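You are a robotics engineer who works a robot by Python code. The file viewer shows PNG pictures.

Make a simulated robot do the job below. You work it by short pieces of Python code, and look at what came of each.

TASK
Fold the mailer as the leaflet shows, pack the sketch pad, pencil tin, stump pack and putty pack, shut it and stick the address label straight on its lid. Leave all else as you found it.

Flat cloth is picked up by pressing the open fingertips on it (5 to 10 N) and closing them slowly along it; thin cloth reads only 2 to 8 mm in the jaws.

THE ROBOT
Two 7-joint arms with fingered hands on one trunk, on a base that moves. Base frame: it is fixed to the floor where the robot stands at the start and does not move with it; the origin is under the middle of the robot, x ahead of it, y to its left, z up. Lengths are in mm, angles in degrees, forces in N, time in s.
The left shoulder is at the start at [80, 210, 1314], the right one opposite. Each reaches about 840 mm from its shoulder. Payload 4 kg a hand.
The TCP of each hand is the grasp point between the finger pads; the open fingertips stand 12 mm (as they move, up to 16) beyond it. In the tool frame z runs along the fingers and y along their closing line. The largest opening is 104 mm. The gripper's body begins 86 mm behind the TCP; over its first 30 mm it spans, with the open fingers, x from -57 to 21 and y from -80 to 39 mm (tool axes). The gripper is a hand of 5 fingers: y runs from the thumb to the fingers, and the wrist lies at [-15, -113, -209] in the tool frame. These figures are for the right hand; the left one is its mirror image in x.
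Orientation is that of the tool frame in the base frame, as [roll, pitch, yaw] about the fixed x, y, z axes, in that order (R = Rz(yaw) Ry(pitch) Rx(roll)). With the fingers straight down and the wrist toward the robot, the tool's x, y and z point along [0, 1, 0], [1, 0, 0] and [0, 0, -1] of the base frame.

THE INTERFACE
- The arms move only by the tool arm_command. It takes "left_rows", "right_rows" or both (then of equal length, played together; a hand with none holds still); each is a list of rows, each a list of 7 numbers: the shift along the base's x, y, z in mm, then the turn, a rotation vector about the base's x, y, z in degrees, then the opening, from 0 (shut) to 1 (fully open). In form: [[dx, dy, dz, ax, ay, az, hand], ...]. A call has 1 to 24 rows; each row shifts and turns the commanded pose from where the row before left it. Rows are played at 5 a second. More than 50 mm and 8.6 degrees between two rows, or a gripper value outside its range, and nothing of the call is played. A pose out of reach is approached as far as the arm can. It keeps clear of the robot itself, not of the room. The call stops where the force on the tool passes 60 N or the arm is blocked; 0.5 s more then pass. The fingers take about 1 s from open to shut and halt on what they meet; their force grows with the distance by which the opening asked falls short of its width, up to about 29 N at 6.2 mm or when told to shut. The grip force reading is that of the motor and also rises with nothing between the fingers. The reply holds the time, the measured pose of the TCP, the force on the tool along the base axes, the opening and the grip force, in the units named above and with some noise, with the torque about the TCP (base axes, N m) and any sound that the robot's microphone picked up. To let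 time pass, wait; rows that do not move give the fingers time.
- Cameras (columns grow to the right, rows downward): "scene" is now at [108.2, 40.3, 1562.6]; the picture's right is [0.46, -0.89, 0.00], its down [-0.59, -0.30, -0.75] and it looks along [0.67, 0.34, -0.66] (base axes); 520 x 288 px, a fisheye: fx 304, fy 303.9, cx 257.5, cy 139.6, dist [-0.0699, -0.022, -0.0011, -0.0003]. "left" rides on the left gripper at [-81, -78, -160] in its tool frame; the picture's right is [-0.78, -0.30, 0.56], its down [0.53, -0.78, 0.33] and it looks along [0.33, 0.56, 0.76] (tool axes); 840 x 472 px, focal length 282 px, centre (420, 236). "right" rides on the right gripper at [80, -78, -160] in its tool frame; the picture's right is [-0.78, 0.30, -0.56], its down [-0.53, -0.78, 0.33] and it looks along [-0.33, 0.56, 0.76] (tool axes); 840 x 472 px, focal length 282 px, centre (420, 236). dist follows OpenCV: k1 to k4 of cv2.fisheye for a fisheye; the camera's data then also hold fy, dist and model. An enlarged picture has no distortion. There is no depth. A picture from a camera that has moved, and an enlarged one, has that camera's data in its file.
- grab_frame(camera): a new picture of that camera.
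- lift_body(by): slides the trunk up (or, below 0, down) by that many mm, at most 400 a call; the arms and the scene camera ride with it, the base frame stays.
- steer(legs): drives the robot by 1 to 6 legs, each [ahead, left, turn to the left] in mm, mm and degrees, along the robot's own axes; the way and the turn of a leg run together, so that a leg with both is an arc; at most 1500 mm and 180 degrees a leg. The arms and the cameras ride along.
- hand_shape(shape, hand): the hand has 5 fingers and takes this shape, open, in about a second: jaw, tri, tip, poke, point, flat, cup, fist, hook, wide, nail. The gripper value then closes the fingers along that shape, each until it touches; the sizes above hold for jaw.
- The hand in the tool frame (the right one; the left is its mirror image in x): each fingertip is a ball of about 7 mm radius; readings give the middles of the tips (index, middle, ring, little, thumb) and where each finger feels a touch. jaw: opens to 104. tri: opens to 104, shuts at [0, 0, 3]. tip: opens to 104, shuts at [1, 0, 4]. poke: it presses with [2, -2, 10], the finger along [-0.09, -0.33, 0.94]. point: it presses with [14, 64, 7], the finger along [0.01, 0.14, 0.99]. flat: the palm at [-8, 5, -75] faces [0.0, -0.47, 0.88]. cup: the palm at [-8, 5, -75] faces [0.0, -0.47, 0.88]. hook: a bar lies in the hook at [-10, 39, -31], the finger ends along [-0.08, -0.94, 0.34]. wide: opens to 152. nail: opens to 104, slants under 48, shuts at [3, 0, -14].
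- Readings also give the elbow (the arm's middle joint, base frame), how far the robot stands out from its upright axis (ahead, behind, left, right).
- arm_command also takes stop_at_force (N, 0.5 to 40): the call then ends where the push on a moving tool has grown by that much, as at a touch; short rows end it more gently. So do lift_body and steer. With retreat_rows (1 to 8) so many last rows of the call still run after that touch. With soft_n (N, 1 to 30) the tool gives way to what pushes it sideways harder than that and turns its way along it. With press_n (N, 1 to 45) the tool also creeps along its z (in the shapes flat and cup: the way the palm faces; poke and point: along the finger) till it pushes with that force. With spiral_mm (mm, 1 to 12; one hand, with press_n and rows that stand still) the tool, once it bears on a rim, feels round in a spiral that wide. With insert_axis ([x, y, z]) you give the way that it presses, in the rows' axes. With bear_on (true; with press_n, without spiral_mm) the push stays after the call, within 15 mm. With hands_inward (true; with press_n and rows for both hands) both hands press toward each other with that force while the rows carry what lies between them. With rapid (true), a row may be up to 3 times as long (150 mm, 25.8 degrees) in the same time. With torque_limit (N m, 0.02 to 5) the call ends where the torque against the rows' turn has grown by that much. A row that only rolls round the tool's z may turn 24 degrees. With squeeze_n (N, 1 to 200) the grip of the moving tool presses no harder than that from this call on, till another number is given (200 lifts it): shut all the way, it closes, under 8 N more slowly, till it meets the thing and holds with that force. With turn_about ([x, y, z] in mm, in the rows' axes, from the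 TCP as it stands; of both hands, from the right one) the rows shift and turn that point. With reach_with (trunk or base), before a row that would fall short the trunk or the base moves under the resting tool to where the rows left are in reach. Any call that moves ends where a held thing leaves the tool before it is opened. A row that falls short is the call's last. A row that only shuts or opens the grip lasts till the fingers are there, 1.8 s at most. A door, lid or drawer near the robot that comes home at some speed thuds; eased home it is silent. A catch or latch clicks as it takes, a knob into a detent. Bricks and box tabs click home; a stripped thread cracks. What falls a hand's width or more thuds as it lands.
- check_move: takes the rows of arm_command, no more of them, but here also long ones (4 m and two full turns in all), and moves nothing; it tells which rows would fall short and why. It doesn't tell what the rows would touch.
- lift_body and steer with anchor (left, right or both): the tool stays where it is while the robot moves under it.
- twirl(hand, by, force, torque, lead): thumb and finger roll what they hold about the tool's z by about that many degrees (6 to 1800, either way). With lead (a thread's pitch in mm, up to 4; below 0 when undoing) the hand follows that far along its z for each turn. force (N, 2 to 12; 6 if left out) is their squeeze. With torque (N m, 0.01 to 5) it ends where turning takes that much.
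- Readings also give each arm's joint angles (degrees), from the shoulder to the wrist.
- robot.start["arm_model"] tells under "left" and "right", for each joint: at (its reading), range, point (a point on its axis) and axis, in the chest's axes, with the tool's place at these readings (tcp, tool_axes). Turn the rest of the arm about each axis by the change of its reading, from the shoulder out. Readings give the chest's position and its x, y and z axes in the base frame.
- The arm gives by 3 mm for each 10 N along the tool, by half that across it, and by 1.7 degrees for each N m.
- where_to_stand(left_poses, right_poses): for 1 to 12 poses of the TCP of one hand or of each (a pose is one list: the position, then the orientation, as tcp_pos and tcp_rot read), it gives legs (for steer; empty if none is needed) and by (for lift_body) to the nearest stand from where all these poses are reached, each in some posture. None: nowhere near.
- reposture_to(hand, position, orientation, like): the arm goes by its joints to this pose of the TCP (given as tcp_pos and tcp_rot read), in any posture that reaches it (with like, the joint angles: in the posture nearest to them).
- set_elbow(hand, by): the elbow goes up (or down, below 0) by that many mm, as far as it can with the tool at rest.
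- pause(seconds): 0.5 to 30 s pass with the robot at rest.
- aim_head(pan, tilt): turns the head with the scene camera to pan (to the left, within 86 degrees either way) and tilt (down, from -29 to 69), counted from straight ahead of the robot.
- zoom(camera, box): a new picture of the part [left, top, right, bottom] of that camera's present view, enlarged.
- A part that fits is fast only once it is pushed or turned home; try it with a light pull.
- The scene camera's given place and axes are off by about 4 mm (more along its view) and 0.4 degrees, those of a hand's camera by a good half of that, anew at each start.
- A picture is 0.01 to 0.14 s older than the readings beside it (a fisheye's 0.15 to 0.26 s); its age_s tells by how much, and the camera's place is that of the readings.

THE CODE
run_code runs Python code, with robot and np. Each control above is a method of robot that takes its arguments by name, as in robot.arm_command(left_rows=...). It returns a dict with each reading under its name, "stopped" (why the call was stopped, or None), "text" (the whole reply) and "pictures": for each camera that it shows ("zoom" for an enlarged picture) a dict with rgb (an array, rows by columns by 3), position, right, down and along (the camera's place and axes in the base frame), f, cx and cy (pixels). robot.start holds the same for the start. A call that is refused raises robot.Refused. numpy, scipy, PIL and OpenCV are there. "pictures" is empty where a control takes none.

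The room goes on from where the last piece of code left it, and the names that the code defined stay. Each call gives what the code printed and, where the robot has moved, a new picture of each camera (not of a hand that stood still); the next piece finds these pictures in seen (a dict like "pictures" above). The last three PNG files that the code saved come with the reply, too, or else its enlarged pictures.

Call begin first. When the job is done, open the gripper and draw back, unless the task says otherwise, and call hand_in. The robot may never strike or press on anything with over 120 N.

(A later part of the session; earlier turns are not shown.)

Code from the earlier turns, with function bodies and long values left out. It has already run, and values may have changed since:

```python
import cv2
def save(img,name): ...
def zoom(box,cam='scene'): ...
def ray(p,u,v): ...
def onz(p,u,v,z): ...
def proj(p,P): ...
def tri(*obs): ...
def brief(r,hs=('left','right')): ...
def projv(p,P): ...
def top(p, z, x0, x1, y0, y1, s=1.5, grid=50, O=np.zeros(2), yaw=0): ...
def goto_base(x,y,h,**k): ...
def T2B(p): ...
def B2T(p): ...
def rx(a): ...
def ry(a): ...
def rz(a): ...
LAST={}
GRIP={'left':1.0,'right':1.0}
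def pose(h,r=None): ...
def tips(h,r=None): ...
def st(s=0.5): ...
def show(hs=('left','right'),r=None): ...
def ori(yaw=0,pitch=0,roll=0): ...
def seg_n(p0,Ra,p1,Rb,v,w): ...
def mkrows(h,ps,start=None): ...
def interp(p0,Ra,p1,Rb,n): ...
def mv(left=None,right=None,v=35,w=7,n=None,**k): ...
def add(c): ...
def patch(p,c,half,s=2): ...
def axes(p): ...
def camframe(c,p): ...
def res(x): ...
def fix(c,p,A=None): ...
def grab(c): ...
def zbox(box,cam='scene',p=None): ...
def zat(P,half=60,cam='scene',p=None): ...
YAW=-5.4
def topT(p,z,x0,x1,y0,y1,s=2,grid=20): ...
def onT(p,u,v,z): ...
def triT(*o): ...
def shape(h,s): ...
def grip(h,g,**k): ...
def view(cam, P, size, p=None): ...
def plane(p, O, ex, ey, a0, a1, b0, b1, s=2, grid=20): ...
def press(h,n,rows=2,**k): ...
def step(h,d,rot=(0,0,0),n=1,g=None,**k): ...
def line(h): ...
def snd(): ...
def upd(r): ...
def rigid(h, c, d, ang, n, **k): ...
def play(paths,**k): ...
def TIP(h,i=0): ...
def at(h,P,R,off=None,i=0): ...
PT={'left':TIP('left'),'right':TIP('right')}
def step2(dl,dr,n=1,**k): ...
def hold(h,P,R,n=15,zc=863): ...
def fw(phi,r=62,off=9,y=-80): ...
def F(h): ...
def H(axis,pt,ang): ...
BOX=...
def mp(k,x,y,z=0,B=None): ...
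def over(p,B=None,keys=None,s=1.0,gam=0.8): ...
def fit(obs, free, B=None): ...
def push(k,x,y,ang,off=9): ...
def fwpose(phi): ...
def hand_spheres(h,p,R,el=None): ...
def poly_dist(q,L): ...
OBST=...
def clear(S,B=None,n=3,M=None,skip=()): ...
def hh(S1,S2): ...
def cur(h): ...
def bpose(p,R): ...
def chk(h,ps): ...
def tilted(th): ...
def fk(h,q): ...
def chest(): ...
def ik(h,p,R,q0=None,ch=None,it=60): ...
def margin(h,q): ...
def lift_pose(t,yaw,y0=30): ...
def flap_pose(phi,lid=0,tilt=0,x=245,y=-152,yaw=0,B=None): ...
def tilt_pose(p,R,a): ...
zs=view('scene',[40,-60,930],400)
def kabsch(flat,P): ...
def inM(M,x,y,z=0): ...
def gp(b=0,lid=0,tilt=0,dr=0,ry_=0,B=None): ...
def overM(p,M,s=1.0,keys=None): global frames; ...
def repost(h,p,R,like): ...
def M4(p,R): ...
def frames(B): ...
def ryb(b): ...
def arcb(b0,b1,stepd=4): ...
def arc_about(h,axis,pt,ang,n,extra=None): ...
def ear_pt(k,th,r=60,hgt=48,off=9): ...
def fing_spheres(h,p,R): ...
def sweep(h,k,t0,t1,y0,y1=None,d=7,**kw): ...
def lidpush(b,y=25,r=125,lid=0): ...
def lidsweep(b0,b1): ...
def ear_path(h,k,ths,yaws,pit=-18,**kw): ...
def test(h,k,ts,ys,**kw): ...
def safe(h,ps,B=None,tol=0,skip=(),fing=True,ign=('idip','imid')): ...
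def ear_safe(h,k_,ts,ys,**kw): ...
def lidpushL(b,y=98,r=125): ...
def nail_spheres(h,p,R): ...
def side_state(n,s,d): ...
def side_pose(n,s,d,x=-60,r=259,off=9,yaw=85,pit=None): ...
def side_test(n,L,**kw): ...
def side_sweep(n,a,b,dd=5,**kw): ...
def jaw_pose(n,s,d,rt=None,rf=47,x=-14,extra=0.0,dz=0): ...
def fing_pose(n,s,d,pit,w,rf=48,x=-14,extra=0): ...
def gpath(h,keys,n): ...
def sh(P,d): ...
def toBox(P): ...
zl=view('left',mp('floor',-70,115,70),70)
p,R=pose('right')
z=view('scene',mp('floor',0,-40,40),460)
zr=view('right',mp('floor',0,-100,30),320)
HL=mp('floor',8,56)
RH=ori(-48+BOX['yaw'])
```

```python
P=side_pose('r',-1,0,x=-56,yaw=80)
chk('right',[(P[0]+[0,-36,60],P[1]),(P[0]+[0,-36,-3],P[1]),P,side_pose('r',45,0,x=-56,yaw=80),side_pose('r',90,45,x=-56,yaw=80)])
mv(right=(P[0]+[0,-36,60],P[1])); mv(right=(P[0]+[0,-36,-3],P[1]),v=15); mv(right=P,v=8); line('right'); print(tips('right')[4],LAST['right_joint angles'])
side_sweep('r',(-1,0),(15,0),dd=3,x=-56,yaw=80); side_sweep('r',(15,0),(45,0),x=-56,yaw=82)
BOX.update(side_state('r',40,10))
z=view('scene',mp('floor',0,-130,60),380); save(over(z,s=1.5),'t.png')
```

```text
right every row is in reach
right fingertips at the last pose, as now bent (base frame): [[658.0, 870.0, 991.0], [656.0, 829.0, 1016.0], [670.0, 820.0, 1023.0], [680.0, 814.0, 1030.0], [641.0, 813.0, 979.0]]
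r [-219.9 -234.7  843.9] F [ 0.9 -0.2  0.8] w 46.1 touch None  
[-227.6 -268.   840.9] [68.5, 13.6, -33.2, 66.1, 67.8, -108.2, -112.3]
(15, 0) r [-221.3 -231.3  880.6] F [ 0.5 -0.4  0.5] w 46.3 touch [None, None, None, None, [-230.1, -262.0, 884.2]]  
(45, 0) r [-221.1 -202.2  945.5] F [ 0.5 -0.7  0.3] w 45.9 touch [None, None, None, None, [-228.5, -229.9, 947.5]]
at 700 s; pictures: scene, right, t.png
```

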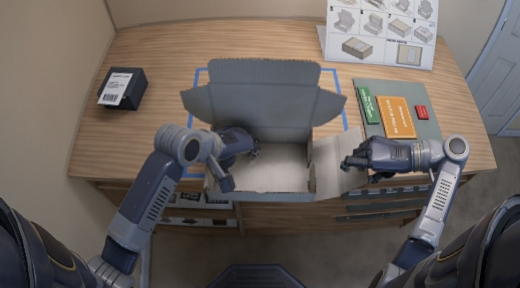

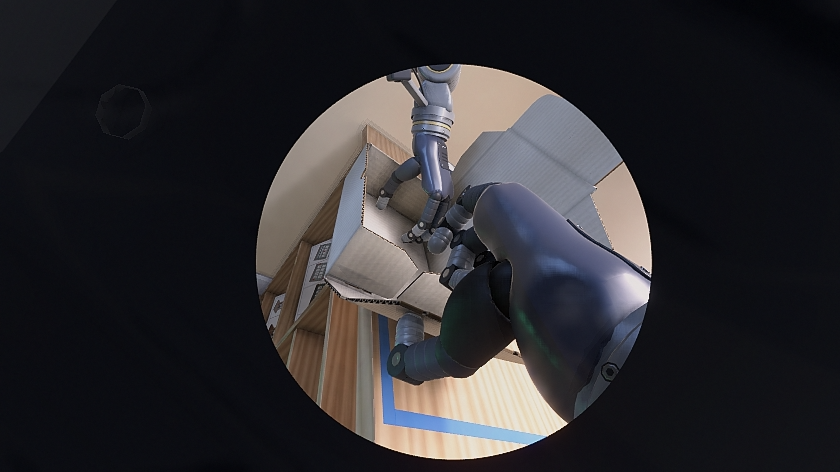

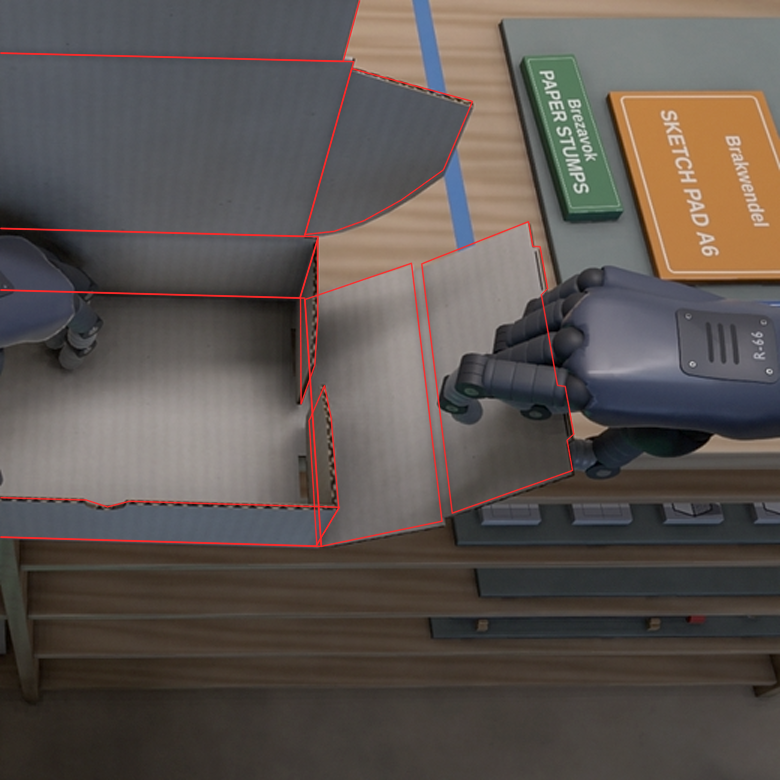

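```python
side_sweep('r',(45,0),(85,10),r=257,x=-56,yaw=83); side_sweep('r',(85,10),(90,45),r=256,x=-56)
ps=[side_pose('r',90,d,r=256,x=np.interp(d,[45,70],[-56,-52]),pit=np.interp(d,[45,70,90,112],[-12,-5,3,16])) for d in np.linspace(45,112,14)[1:]]
play({'right':ps+[ps[-1]]*3}); line('right'); st(1.5)
ps=[side_pose('r',90,d,r=256,x=-55,pit=np.interp(d,[20,45,70,90,112],[-17,-12,-5,3,16])) for d in np.linspace(112,20,14)[1:]]
play({'right':ps+[ps[-1]]*2}); line('right')
side_sweep('r',(90,20),(68,10),r=256,x=-55)
p,R=pose('right'); mv(right=(p+[0,-60,30],R))
BOX.update(side_state('r',65,76))
z=view('scene',mp('floor',0,-110,70),300); zl=view('left',mp('floor',0,-120,50),300); save(over(z,s=1.5),'t.png'); save(over(zl),'t2.png')
```

```text
(85, 10) r [-217.  -106.9  985.8] F [-0.4 -0.6  0.6] w 45.6 touch [None, None, None, None, [-219.7, -133.5, 983.3]]  
(90, 45) r [-218.8  -60.2  966.9] F [-0.1 -2.7  0.2] w 45.7 touch [None, None, None, None, [-220.0, -86.7, 968.0]]  
r [-212.8  -45.   892.5] F [0.8 0.3 1.3] w 46.4 touch [None, None, None, None, [-212.9, -73.5, 907.2]]  
r [-217.7  -84.8  979.8] F [-0.7  0.6  0.3] w 46.7 touch None  
(68, 10) r [-221.5 -145.6  977.8] F [-0.3 -0.8  0.5] w 46.7 touch None
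at 717 s; pictures: scene, right, t.png, t2.png
```

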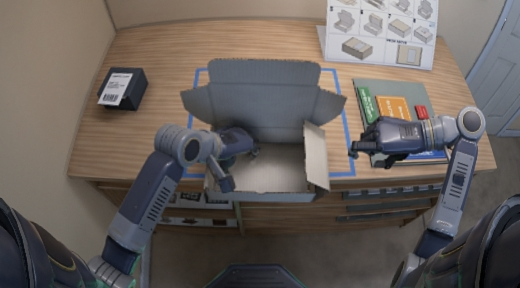

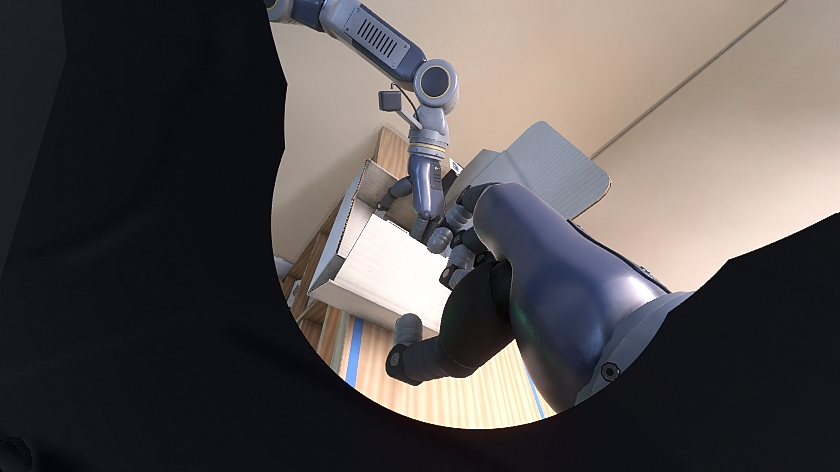

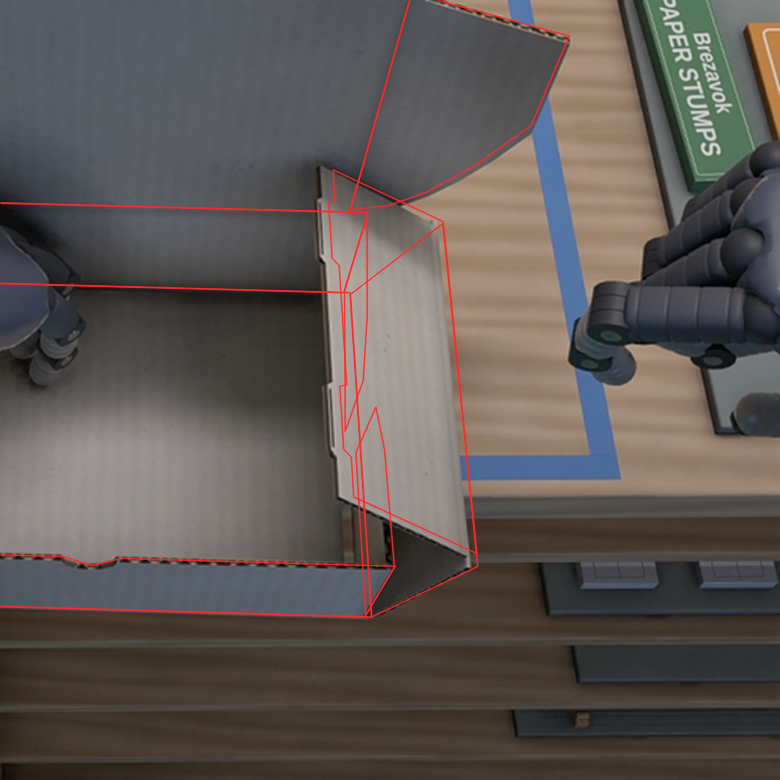

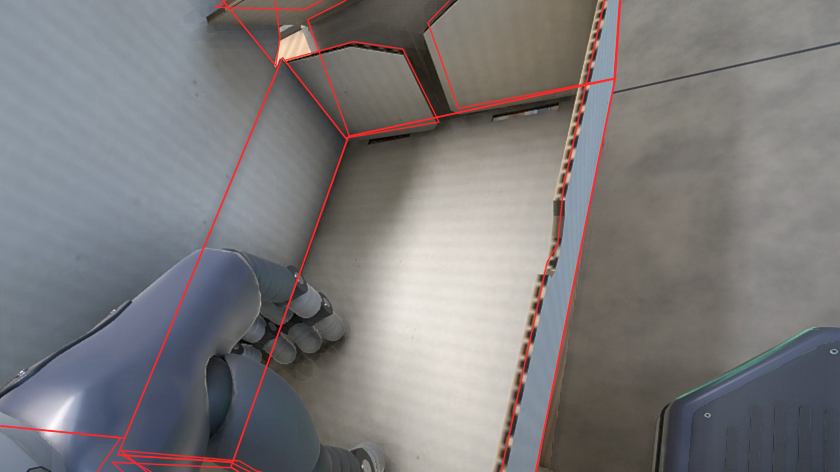

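```python
s0,d0=67,79
shape('right','jaw'); grip('right',0.85)
K=[fing_pose('r',s0,d0,-25,88,extra=18,rf=52),fing_pose('r',s0,d0,-25,88,rf=52),fing_pose('r',78,88,-25,84,rf=52),fing_pose('r',90,100,-25,76,rf=52),sh(jaw_pose('r',90,105,rf=52),[0,-1.5,0])]
safe('right',K[:2],B=side_state('r',s0,d0))
mv(right=(K[0][0]+[0,-15,20],K[0][1])); mv(right=K[0],v=12)
play({'right':gpath('right',K,4)+[K[-1]]*3},squeeze_n=14); line('right')
ps=[sh(jaw_pose('r',90,d,rf=52,rt=np.interp(d,[105,156],[46,30])),[0,-1.5,0]) for d in np.linspace(105,156,11)[1:]]
play({'right':ps+[ps[-1]]*3}); line('right')
BOX.update(side_state('r',90,156))
zl=view('left',mp('floor',0,-90,20),220); save(over(zl),'t2.png')
```

```text
clear (41, 'mcp', 'dr')
r [-181.9 -108.4  914.2] F [1.4 0.5 1.1] w 56.7 touch [None, [-167.3, -72.0, 915.7], None, None, None]  
STOP: stopped in row 11 (right hand): the held thing left the tool; the commanded pose is now th
r [-179.5 -118.2  885. ] F [0.5 2.4 0.3] w 31.4 touch [[-185.4, -99.0, 878.6], [-167.9, -99.8, 879.4], None, None, [-180.9, -130.1, 882.2]] stopped in row 11 (right hand): the held thing left the tool; the commanded pose is now the measured one
at 728 s; pictures: scene, right, t2.png
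```

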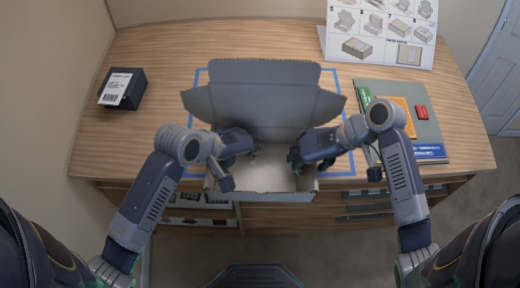

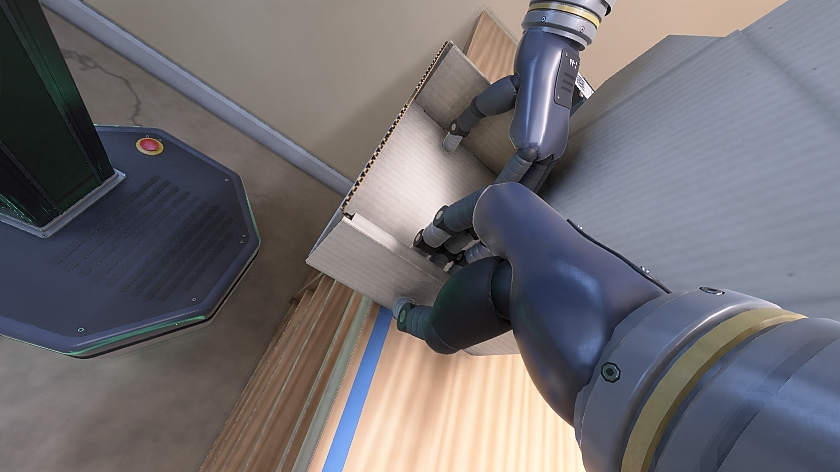

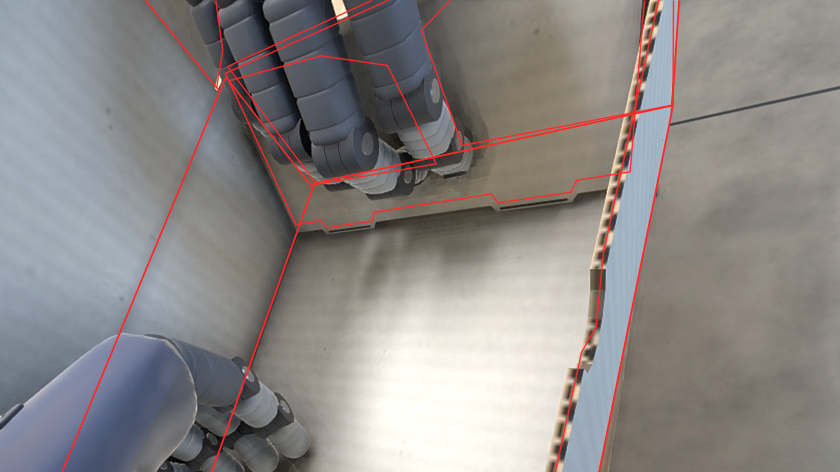

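```python
for w in (24,17,10,0):
    fz=F('right')[2]; fy=F('right')[1]
    step('right',[0,-3+np.clip(fy*0.15,-1,1) if w>0 else 0,0.7+np.clip(fz*0.35,0,3)],g=w/104,n=2,squeeze_n=200); st(); line('right')
zl=view('left',mp('floor',0,-105,10),170); save(zl['rgb'],'t2.png')
```

```text
r [-178.3 -121.3  886.8] F [-0.1  1.6  0.7] w 23.8 touch [[-183.8, -106.6, 881.5], [-166.9, -107.6, 882.0], None, None, [-178.6, -131.1, 883.3]]  
r [-179.5 -122.8  886.3] F [-0.8  2.6 -0.6] w 19.8 touch [[-185.3, -108.4, 882.1], [-167.9, -109.1, 881.6], [-152.3, -111.0, 885.1], None, [-179.2, -130.7, 883.5]]  
r [-179.1 -127.   886.4] F [-1.6  0.  -4. ] w 10.8 touch [[-184.7, -120.3, 884.0], [-167.3, -119.4, 883.3], [-152.0, -120.8, 887.3], [-135.5, -121.7, 899.4], [-178.9, -128.5, 884.8]]  
r [-179.1 -129.   887.6] F [-1.1 -0.8 -5.8] w 7.9 touch [[-182.5, -121.8, 885.6], [-168.2, -121.7, 884.6], [-151.5, -122.4, 888.7], [-135.7, -123.5, 900.5], [-179.3, -132.2, 884.8]]
at 734 s; pictures: scene, right, t2.png
```

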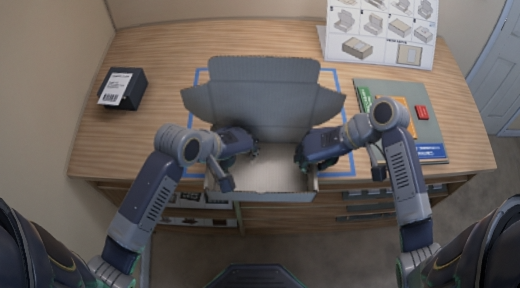

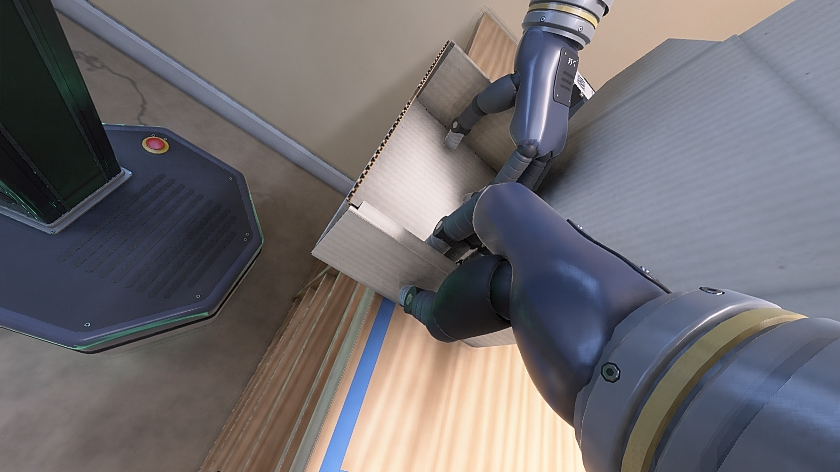

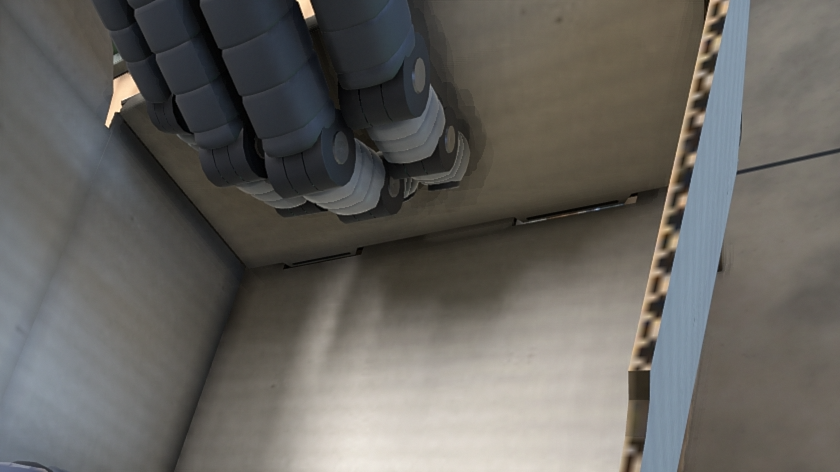

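```python
for i in range(4):
    step('right',[0,0,-2.5]); st(); line('right')
    if F('right')[2]>3: break
step('right',[0,0,2]); r=grip('right',0.25); st(1); line('right')
zl=view('left',mp('floor',0,-105,10),170); save(zl['rgb'],'t2.png')
```

```text
r [-179.2 -129.2  887.1] F [-2.  -0.5  1.2] w 7.9 touch [[-181.9, -121.9, 884.4], [-168.5, -122.6, 884.1], [-151.4, -123.0, 888.3], [-136.3, -123.4, 900.1], [-179.7, -132.2, 884.8]]  
r [-180.7 -127.3  888. ] F [-1.2 -1.8  4.9] w 7.9 touch [[-183.1, -120.5, 885.3], [-169.7, -120.3, 885.0], [-152.7, -121.5, 889.4], [-137.1, -122.3, 901.3], [-180.0, -130.5, 885.5]]  
SOUND ['heard: click, click']
r [-179.6 -128.1  887.1] F [-0.2  0.5 -0.1] w 24.7 touch None
at 739 s; pictures: scene, right, t2.png
```

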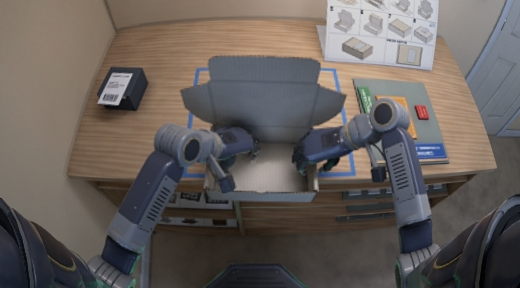

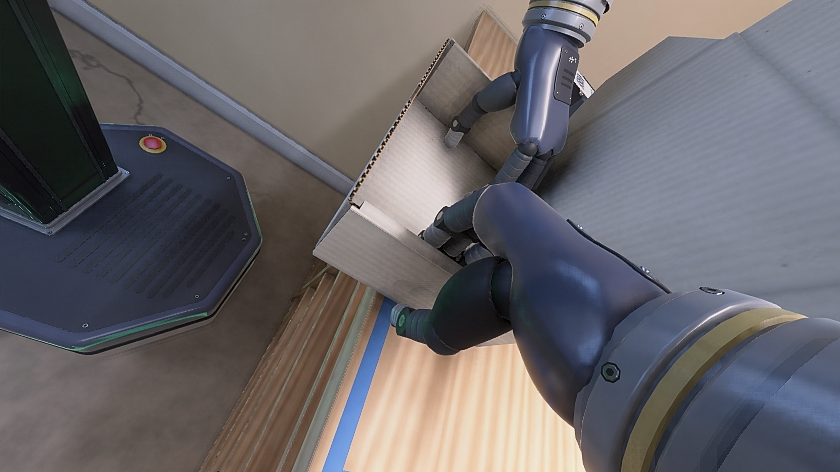

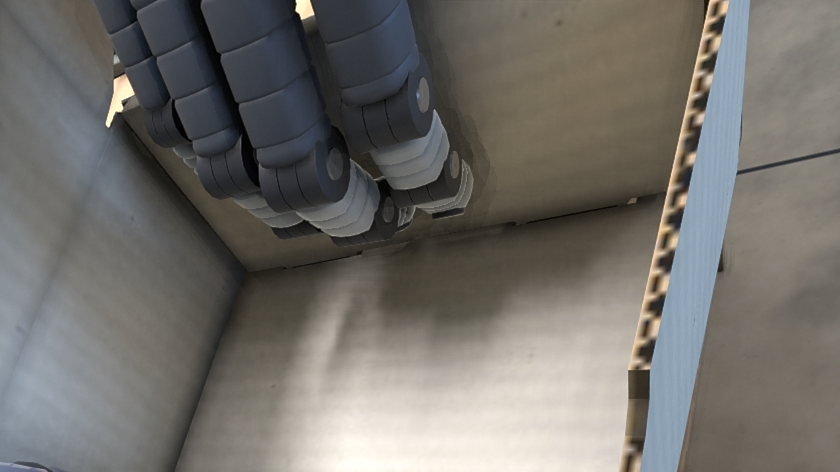

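```python
BOX.update(side_state('r',90,180))
step('left',[0,0,25]); p,R=pose('left'); mv(left=(p+[-10,0,70],R))
PLw=(mp('floor',-14,118,45),ori(BOX['yaw']-90)); PRw=(mp('floor',-14,-118,45),ori(BOX['yaw']+90))
mv(left=(PLw[0]+[0,0,60],PLw[1],0.3),right=PRw); mv(left=PLw,v=15)
GRIP.update(left=0,right=0); upd(robot.arm_command(left_rows=[[0]*7],right_rows=[[0]*7],squeeze_n=10)); line('left'); line('right')
Bn={**BOX,'x':-85,'y':-15,'yaw':0}; D=frames(Bn)['floor']@np.linalg.inv(frames(BOX)['floor'])
def app(D,P): return ((D@np.append(P[0],1))[:3],D[:3,:3]@P[1])
mv(left=app(D,pose('left')),right=app(D,pose('right')),v=10); line('left'); line('right'); BOX.update(Bn)
GRIP.update(left=.3,right=.3); upd(robot.arm_command(left_rows=[[0]*6+[.3]],right_rows=[[0]*6+[.3]]))
step2([0,0,60],[0,0,60],n=3)
mv(left=([-220,230,1010],ori(-35)),right=([-220,-300,1010],ori(10)))
st(); z=view('scene',mp('floor',0,0,60),460); save(over(z,s=1.5),'t.png')
```

```text
l [-173.4  107.1  896.1] F [ 0.4 -1.4  1.2] w 8.6 touch [[-179.0, 100.6, 892.7], [-163.1, 100.5, 892.4], [-146.0, 98.5, 895.6], [-130.4, 98.5, 908.0], [-173.4, 110.2, 893.2]]  
r [-183.6 -129.1  896.8] F [0.3 1.7 0. ] w 7.9 touch [[-189.7, -125.4, 892.7], [-172.1, -125.2, 894.1], [-156.2, -125.7, 896.0], [-139.8, -126.6, 908.6], [-184.0, -134.5, 894.8]]  
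l [-100.2  103.   896.7] F [-0.7 -0.3 -0.7] w 7.9 touch [[-106.5, 97.6, 893.1], [-90.1, 96.2, 893.1], [-72.7, 96.8, 896.7], [-58.3, 97.0, 908.5], [-100.3, 106.0, 894.5]]  
r [-100.1 -133.3  897.1] F [-0.7 -1.   0.3] w 8.2 touch [[-105.4, -129.1, 893.0], [-90.1, -128.3, 894.0], [-72.6, -129.3, 895.9], [-57.4, -129.4, 909.1], [-100.0, -138.8, 895.8]]
at 757 s; pictures: scene, right, left, t.png
```

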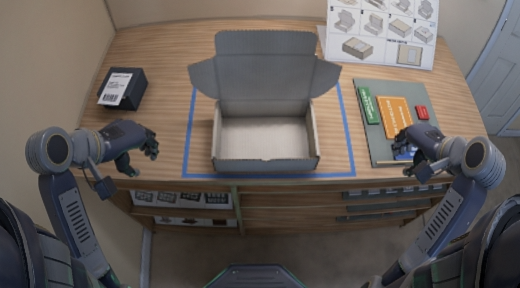

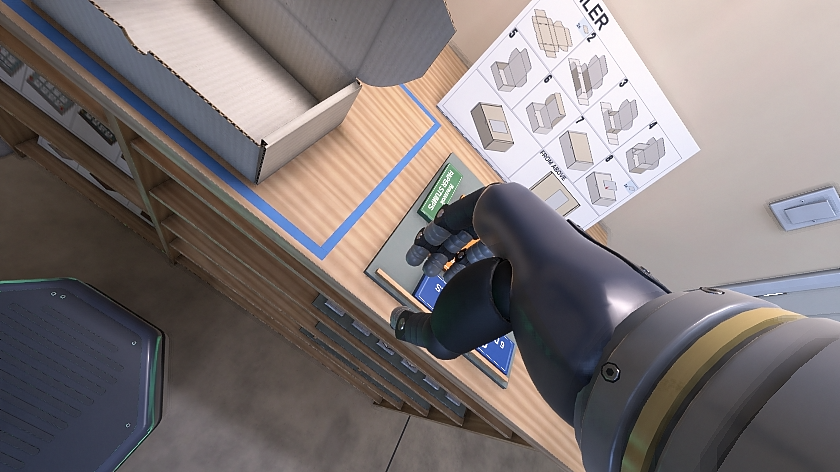

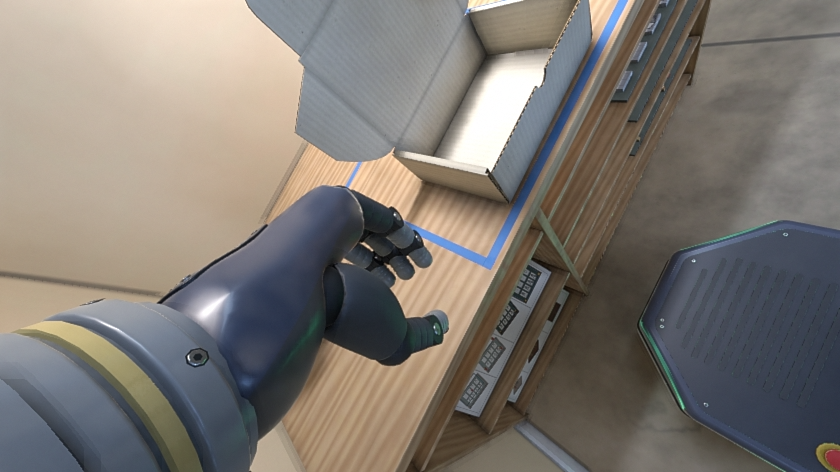

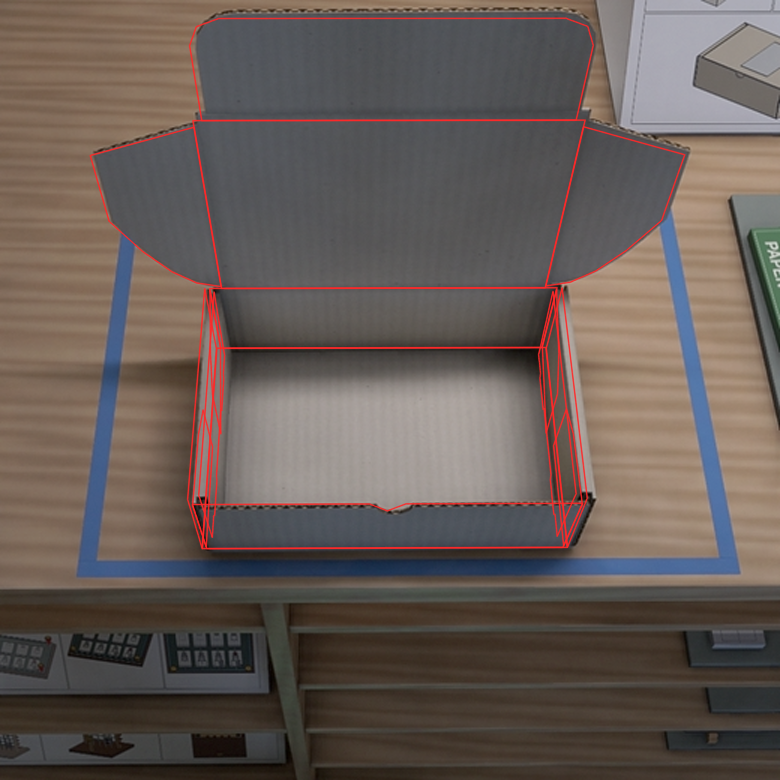

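```python
BOX.update(y=-17.5)
mv(left=([-290,230,1030],ori(-10)),right=([-260,-400,1030],ori(0)))
upd(goto_base(*T2B([-540,-170,0])[:2],YAW)); upd(robot.aim_head(pan=-20,tilt=56)); st(); show(); print(clear(cur('left')),clear(cur('right')),LAST['left_joint angles'],LAST['right_joint angles'])
zs=view('scene',[-20,-420,860],380); zr=view('right',[-20,-420,860],330)
save(topT(zs,862,-180,160,-590,-270,s=3,grid=20),'t.png'); save(zr['rgb'],'t2.png'); save(zs['rgb'],'t3.png')
```

```text
OFF left [17.5 -1.2 -3.5] 6.6 ["left hand out of reach, approached as far as the arm can: row 4 (row 4: the arm would meet the robot's body; short by 18.0 mm and 6.0 degrees)", "left joints allow a turn about the tool's z of: [10.0, 0.0]", "right joints allow a turn about the tool's z of: [80.0, -190.0]"]
Traceback (most recent call last):
  File "code101", line 3, in <module>
    mv(left=([-290,230,1030],ori(-10)),right=([-260,-400,1030],ori(0)))
    ~~^^^^^^^^^^^^^^^^^^^^^^^^^^^^^^^^^^^^^^^^^^^^^^^^^^^^^^^^^^^^^^^^^
  File "code11", line 56, in mv
    return play({h:interp(*a,N) for h,a in T.items()},**k)
  File "code26", line 16, in play
    if not k.get('press_n') and np.linalg.norm(e)>15: raise RuntimeError('fell short')
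                                                      ^^^^^^^^^^^^^^^^^^^^^^^^^^^^^^^^
RuntimeError: fell short
at 758 s; pictures: scene, right, left
```

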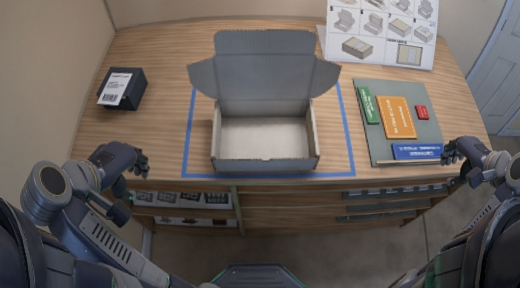

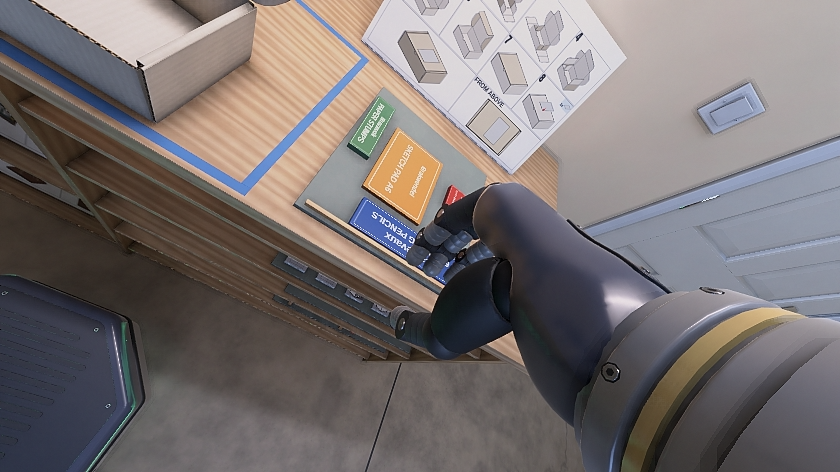

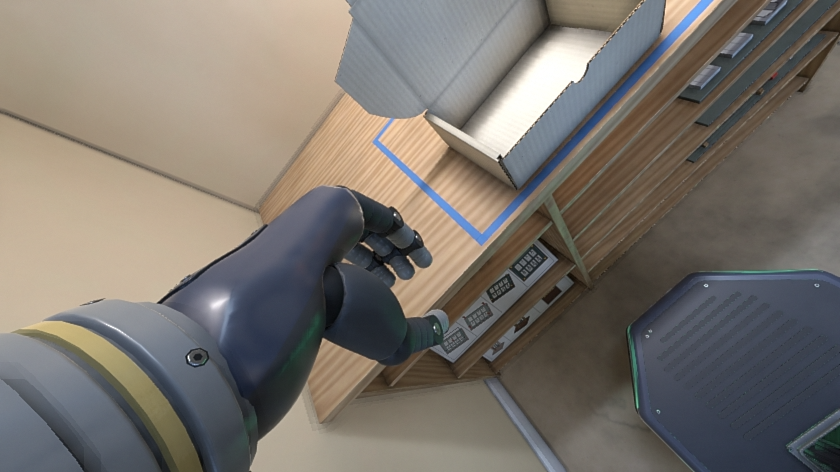

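```python
mv(left=([-230,330,1010],ori(-10)))
upd(goto_base(*T2B([-540,-170,0])[:2],YAW)); upd(robot.aim_head(pan=-20,tilt=56)); st(); show(); print(clear(cur('left')),clear(cur('right')),LAST['left_joint angles'],LAST['right_joint angles'])
zs=view('scene',[-20,-420,860],380); zr=view('right',[-20,-420,860],330)
save(topT(zs,862,-180,160,-590,-270,s=3,grid=20),'t.png'); save(zr['rgb'],'t2.png'); save(cv2.resize(zs['rgb'],None,fx=2,fy=2,interpolation=cv2.INTER_CUBIC),'t3.png')
```

```text
t=764.0 stop=None {'heard': 'click, click'}
  left p [-198.2  152.1 1008.4] ypr [-10.2   0.2  -0.2] F [0.3 0.8 0.5] w 31.8 gf 0.2 el [-477.6   54.4 1009. ]
  right p [-234.5 -579.6 1032.2] ypr [-0.5 -0.   0.1] F [ 0.4 -0.3 -0.3] w 31.5 gf 0.1 el [-480.4 -441.8 1018.2]
[(154, 'mcp', 'sl'), (155, 'mcp', 'f'), (156, 'mcp', 'dl')] [(223, 'mcp', 'goods'), (251, 'mcp', 'table'), (394, 'fore', 'f')] [90.2, 4.7, -48.1, 127.4, 32.3, -102.7, -35.9] [92.3, 16.0, -34.6, 122.2, 41.5, -106.7, -34.4]
at 764 s; pictures: scene, right, left, t.png, t2.png, t3.png
```

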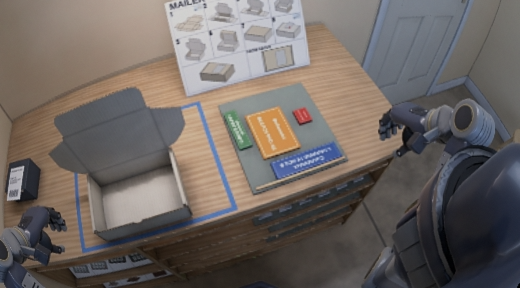

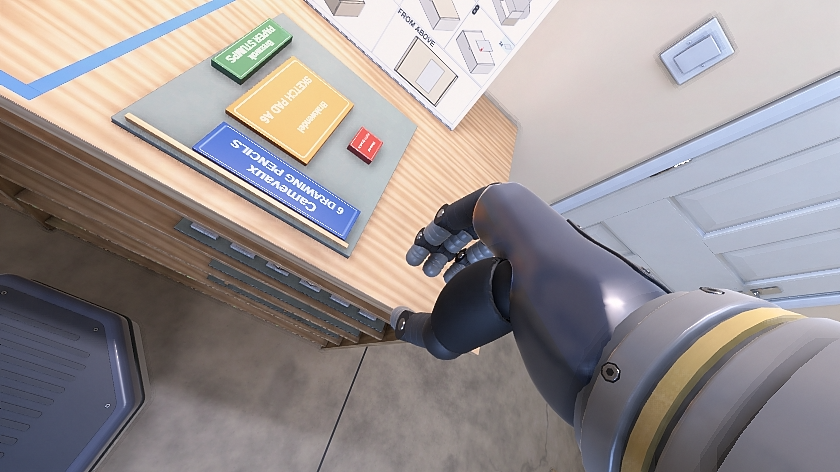

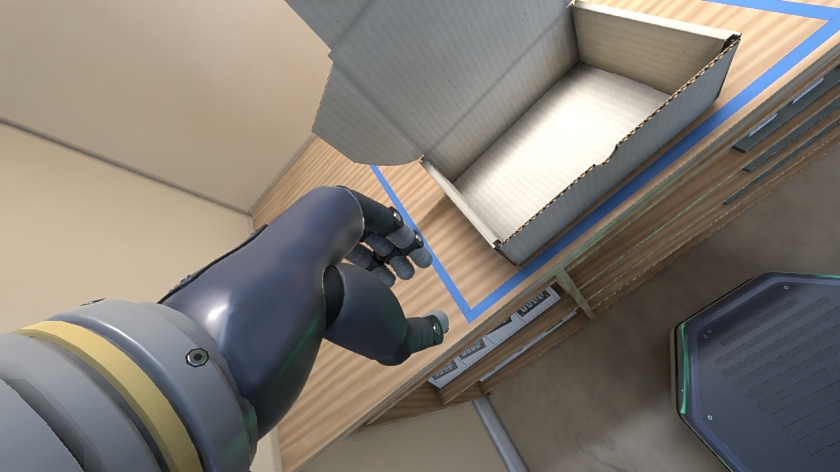

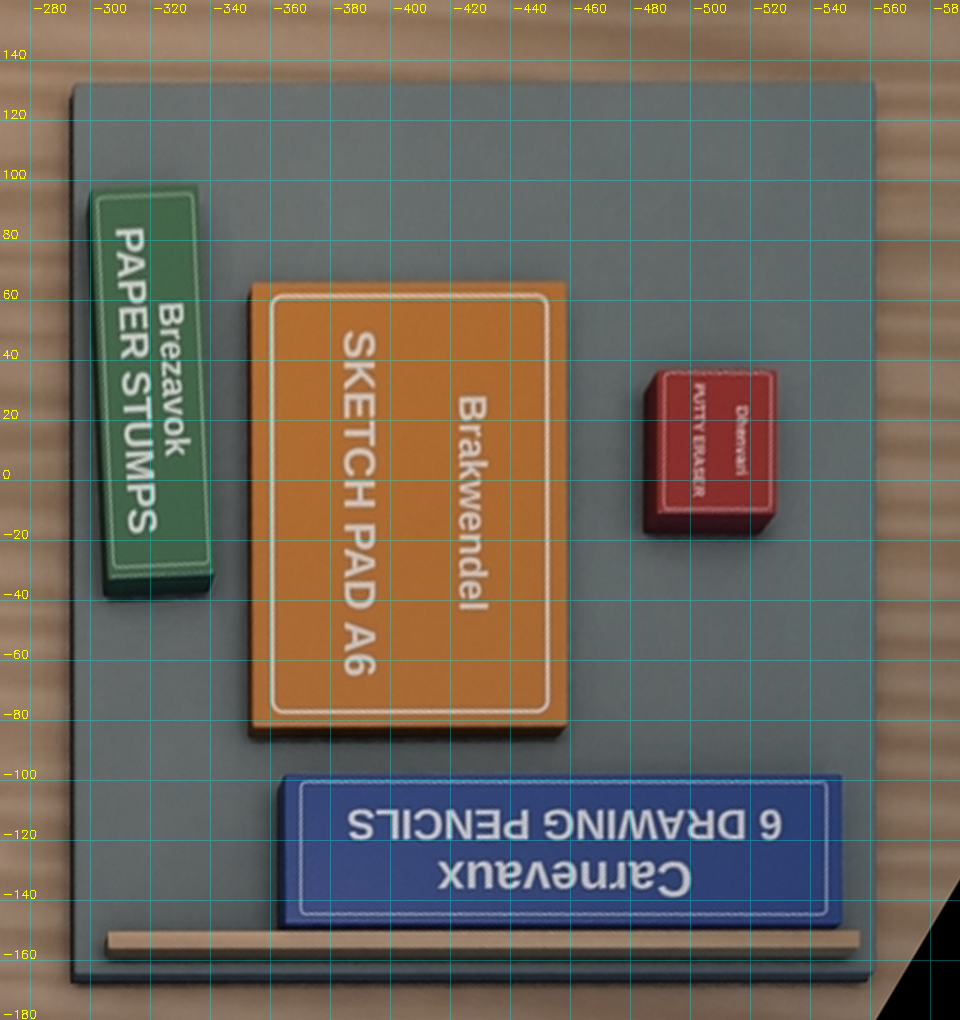

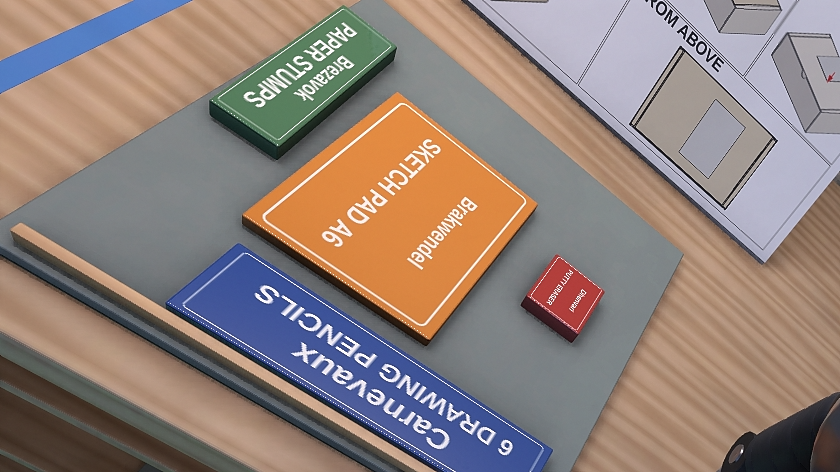

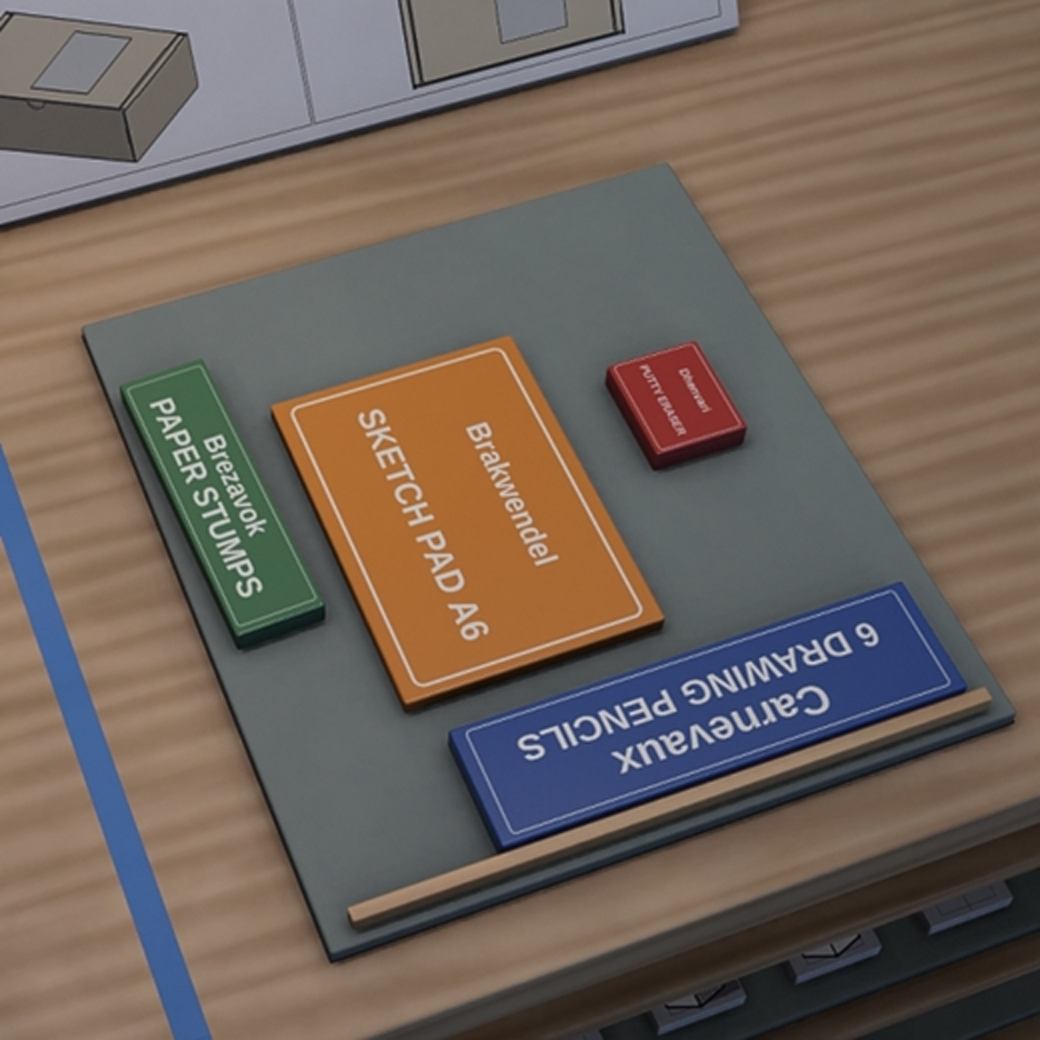

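```python
def upd(r):
    for k_ in ('left_touch','right_touch','heard'): LAST.pop(k_,None)
    LAST.update({k_:v for k_,v in r.items() if k_!='pictures'})
    if r.get('heard'): print('HEARD',r['heard'])
    return r
def snd(): return ''
def t2(a,b): return triT((zs,(a[0]+.5)/2-.5,(a[1]+.5)/2-.5),(zr,*b))
for nme,a,b in [('pad FL',(406,703),(243,212)),('pad FR',(663,620),(428,340)),('pad BR',(511,336),(537,204)),('pad BL',(273,403),(398,93)),
 ('stump FL',(237,638),(209,99)),('stump FR',(324,605),(278,145)),('stump BR',(202,360),(397,47)),('stump BL',(122,386),(343,6)),
 ('putty FL',(658,454),(526,294)),('putty FR',(746,428),(578,334)),('putty BR',(696,341),(605,291)),('putty BL',(611,366),(557,254)),
 ('tin BL',(452,731),(241,243)),('tin FL',(503,848),(166,303)),('tin BR',(901,582),(553,450)),('rail L back',(349,909),(21,222)),('rail L front',(354,921),(11,231)),('mat BR',(667,162),(684,257)),('padFR bottom',(661,629),(426,346))]:
    print(nme,*t2(a,b))
```

```text
pad FL [ -81.5 -354.7  862.5] [0.7, 0.7]
pad FR [ -80.7 -459.1  859.8] [0.5, 0.5]
pad BR [  65.6 -459.   862.2] [0.4, 0.4]
pad BL [  66.7 -355.3  861.4] [0.3, 0.3]
stump FL [ -34.4 -305.7  864.1] [0.6, 0.6]
stump FR [ -32.3 -340.9  864.5] [0.6, 0.6]
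stump BR [  97.  -335.6  863.9] [0.7, 0.7]
stump BL [  94.5 -300.7  864.3] [0.1, 0.1]
putty FL [ -14.2 -487.3  867.9] [0.5, 0.5]
putty FR [ -12.4 -527.3  864.7] [0.8, 0.8]
putty BR [  34.  -527.6  866.3] [0.9, 0.9]
putty BL [  32.7 -488.5  867.6] [0.3, 0.3]
tin BL [ -99.3 -365.5  864.4] [0.6, 0.6]
tin FL [-148.7 -364.7  863.5] [0.4, 0.4]
tin BR [ -98.  -550.4  862.1] [0.6, 0.6]
rail L back [-150.5 -306.5  861.4] [0.4, 0.4]
rail L front [-155.4 -306.7  860.3] [0.1, 0.1]
mat BR [ 144.7 -569.4  848.6] [0.6, 0.6]
padFR bottom [ -80.2 -459.4  852.9] [0.6, 0.6]
at 764 s; pictures: none, as the robot has not moved
```

```python
OBST['goods']=([-165,-600,849],[140,-292,868])
repost('right',[-170,-400,1010],ori(0),[0,5,0,110,0,-95,0]); print(LAST['right_joint angles'])
shape('right','point'); st(); PT['right']=TIP('right')
Rp=ori(0,0,0)
mv(right=at('right',[-52,-323.5,900],Rp,PT['right'])); mv(right=at('right',[-52,-323.5,868],Rp,PT['right']),v=12)
step('right',[0,0,-12],n=6,stop_at_force=1.5); line('right'); zm=tips('right')[0][2]-7; print('mat',zm)
step('right',[0,0,1.5])
step('right',[56,2.2,0],n=8); line('right'); print(tips('right')[0])
step('right',[-6,0,0]); step('right',[-10,0,80],n=3)
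mv(right=([-130,-470,1000],ori(40)))
shape('right','wide'); grip('right',0.77); st(); print(LAST['right_gripper_width'],LAST['right_fingertips'])
zs=view('scene',[-20,-420,860],380); save(topT(zs,863,-180,160,-590,-270,s=2.5,grid=20),'t.png')
```

```text
repost [  5.4  -1.5   5.  131.7   6.8 -93.8  -8.6] 0 [-495.3 -372.8 1010. ]
[26.1, -2.3, -14.6, 132.5, 6.5, -93.7, -9.5]
r [-115.7 -337.3  863.2] F [-0.2  1.1  1.5] w 0.2 touch [[-53.0, -322.9, 858.0], None, None, None, None] stopped in row 5 (right hand): the force on the tool changed by as much as was asked; the commanded pose now lies on the row's line, as far along as the tool got 
mat 855.7232335209881
r [ -61.8 -335.7  866.4] F [-0.9  0.4  0.4] w 0.0 touch None  
[   1.  -322.7  866.3]
119.0 [[6.2, 64.2, -0.5], [-10.5, 65.6, 0.2], [-28.6, 66.8, -4.3], [-42.9, 62.9, -23.7], [0.4, -65.9, -2.2]]
at 783 s; pictures: scene, right, t.png
```

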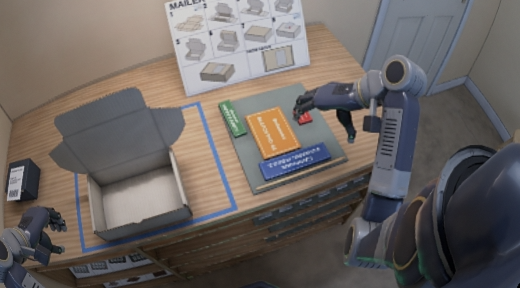

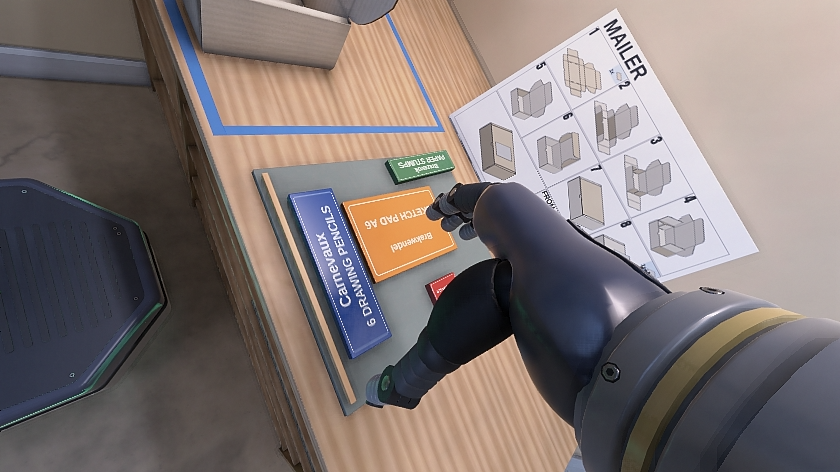

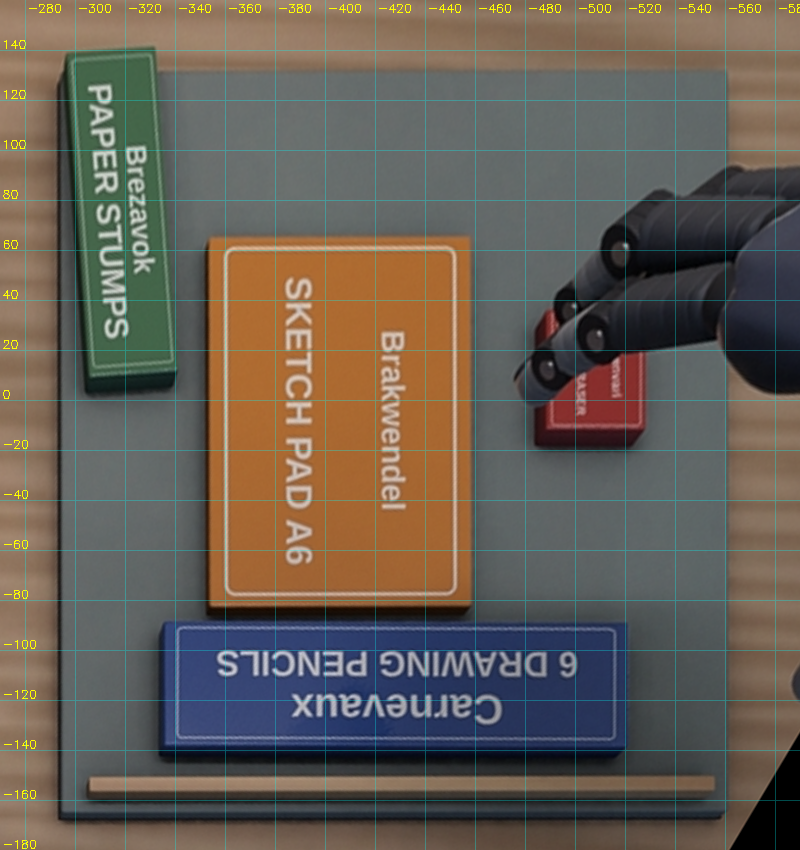

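```python
grip('right',0.735); st(); print(LAST['right_gripper_width'],LAST['right_fingertips'])
Rk=ori(90)
G=np.array([-28,-406.7,0.])
chk('right',[(G+[0,0,920],Rk),(G+[0,0,861],Rk)])
mv(right=(G+[0,0,930],Rk)); mv(right=(G+[0,0,878],Rk),v=15); st(); print(tips('right'))
zr=view('right',G+[0,0,862],220); save(zr['rgb'],'t2.png')
zs=view('scene',[-20,-420,860],380); save(topT(zs,863,-180,160,-590,-270,s=2.5,grid=20),'t.png')
```

```text
112.5 [[5.4, 63.0, 0.1], [-11.3, 62.8, 2.3], [-28.1, 63.0, -2.3], [-43.3, 59.6, -21.8], [-0.4, -63.6, -1.0]]
right every row is in reach
right fingertips at the last pose, as now bent (base frame): [[801.0, 547.0, 861.0], [818.0, 545.0, 859.0], [835.0, 544.0, 863.0], [849.0, 539.0, 883.0], [795.0, 421.0, 862.0]]
[[ -34.7 -342.6  878.8]
 [ -17.9 -343.8  877.2]
 [  -1.2 -343.6  881.9]
 [  14.  -347.   901.5]
 [ -28.9 -470.2  880.3]]
at 788 s; pictures: scene, right, t2.png, t.png
```

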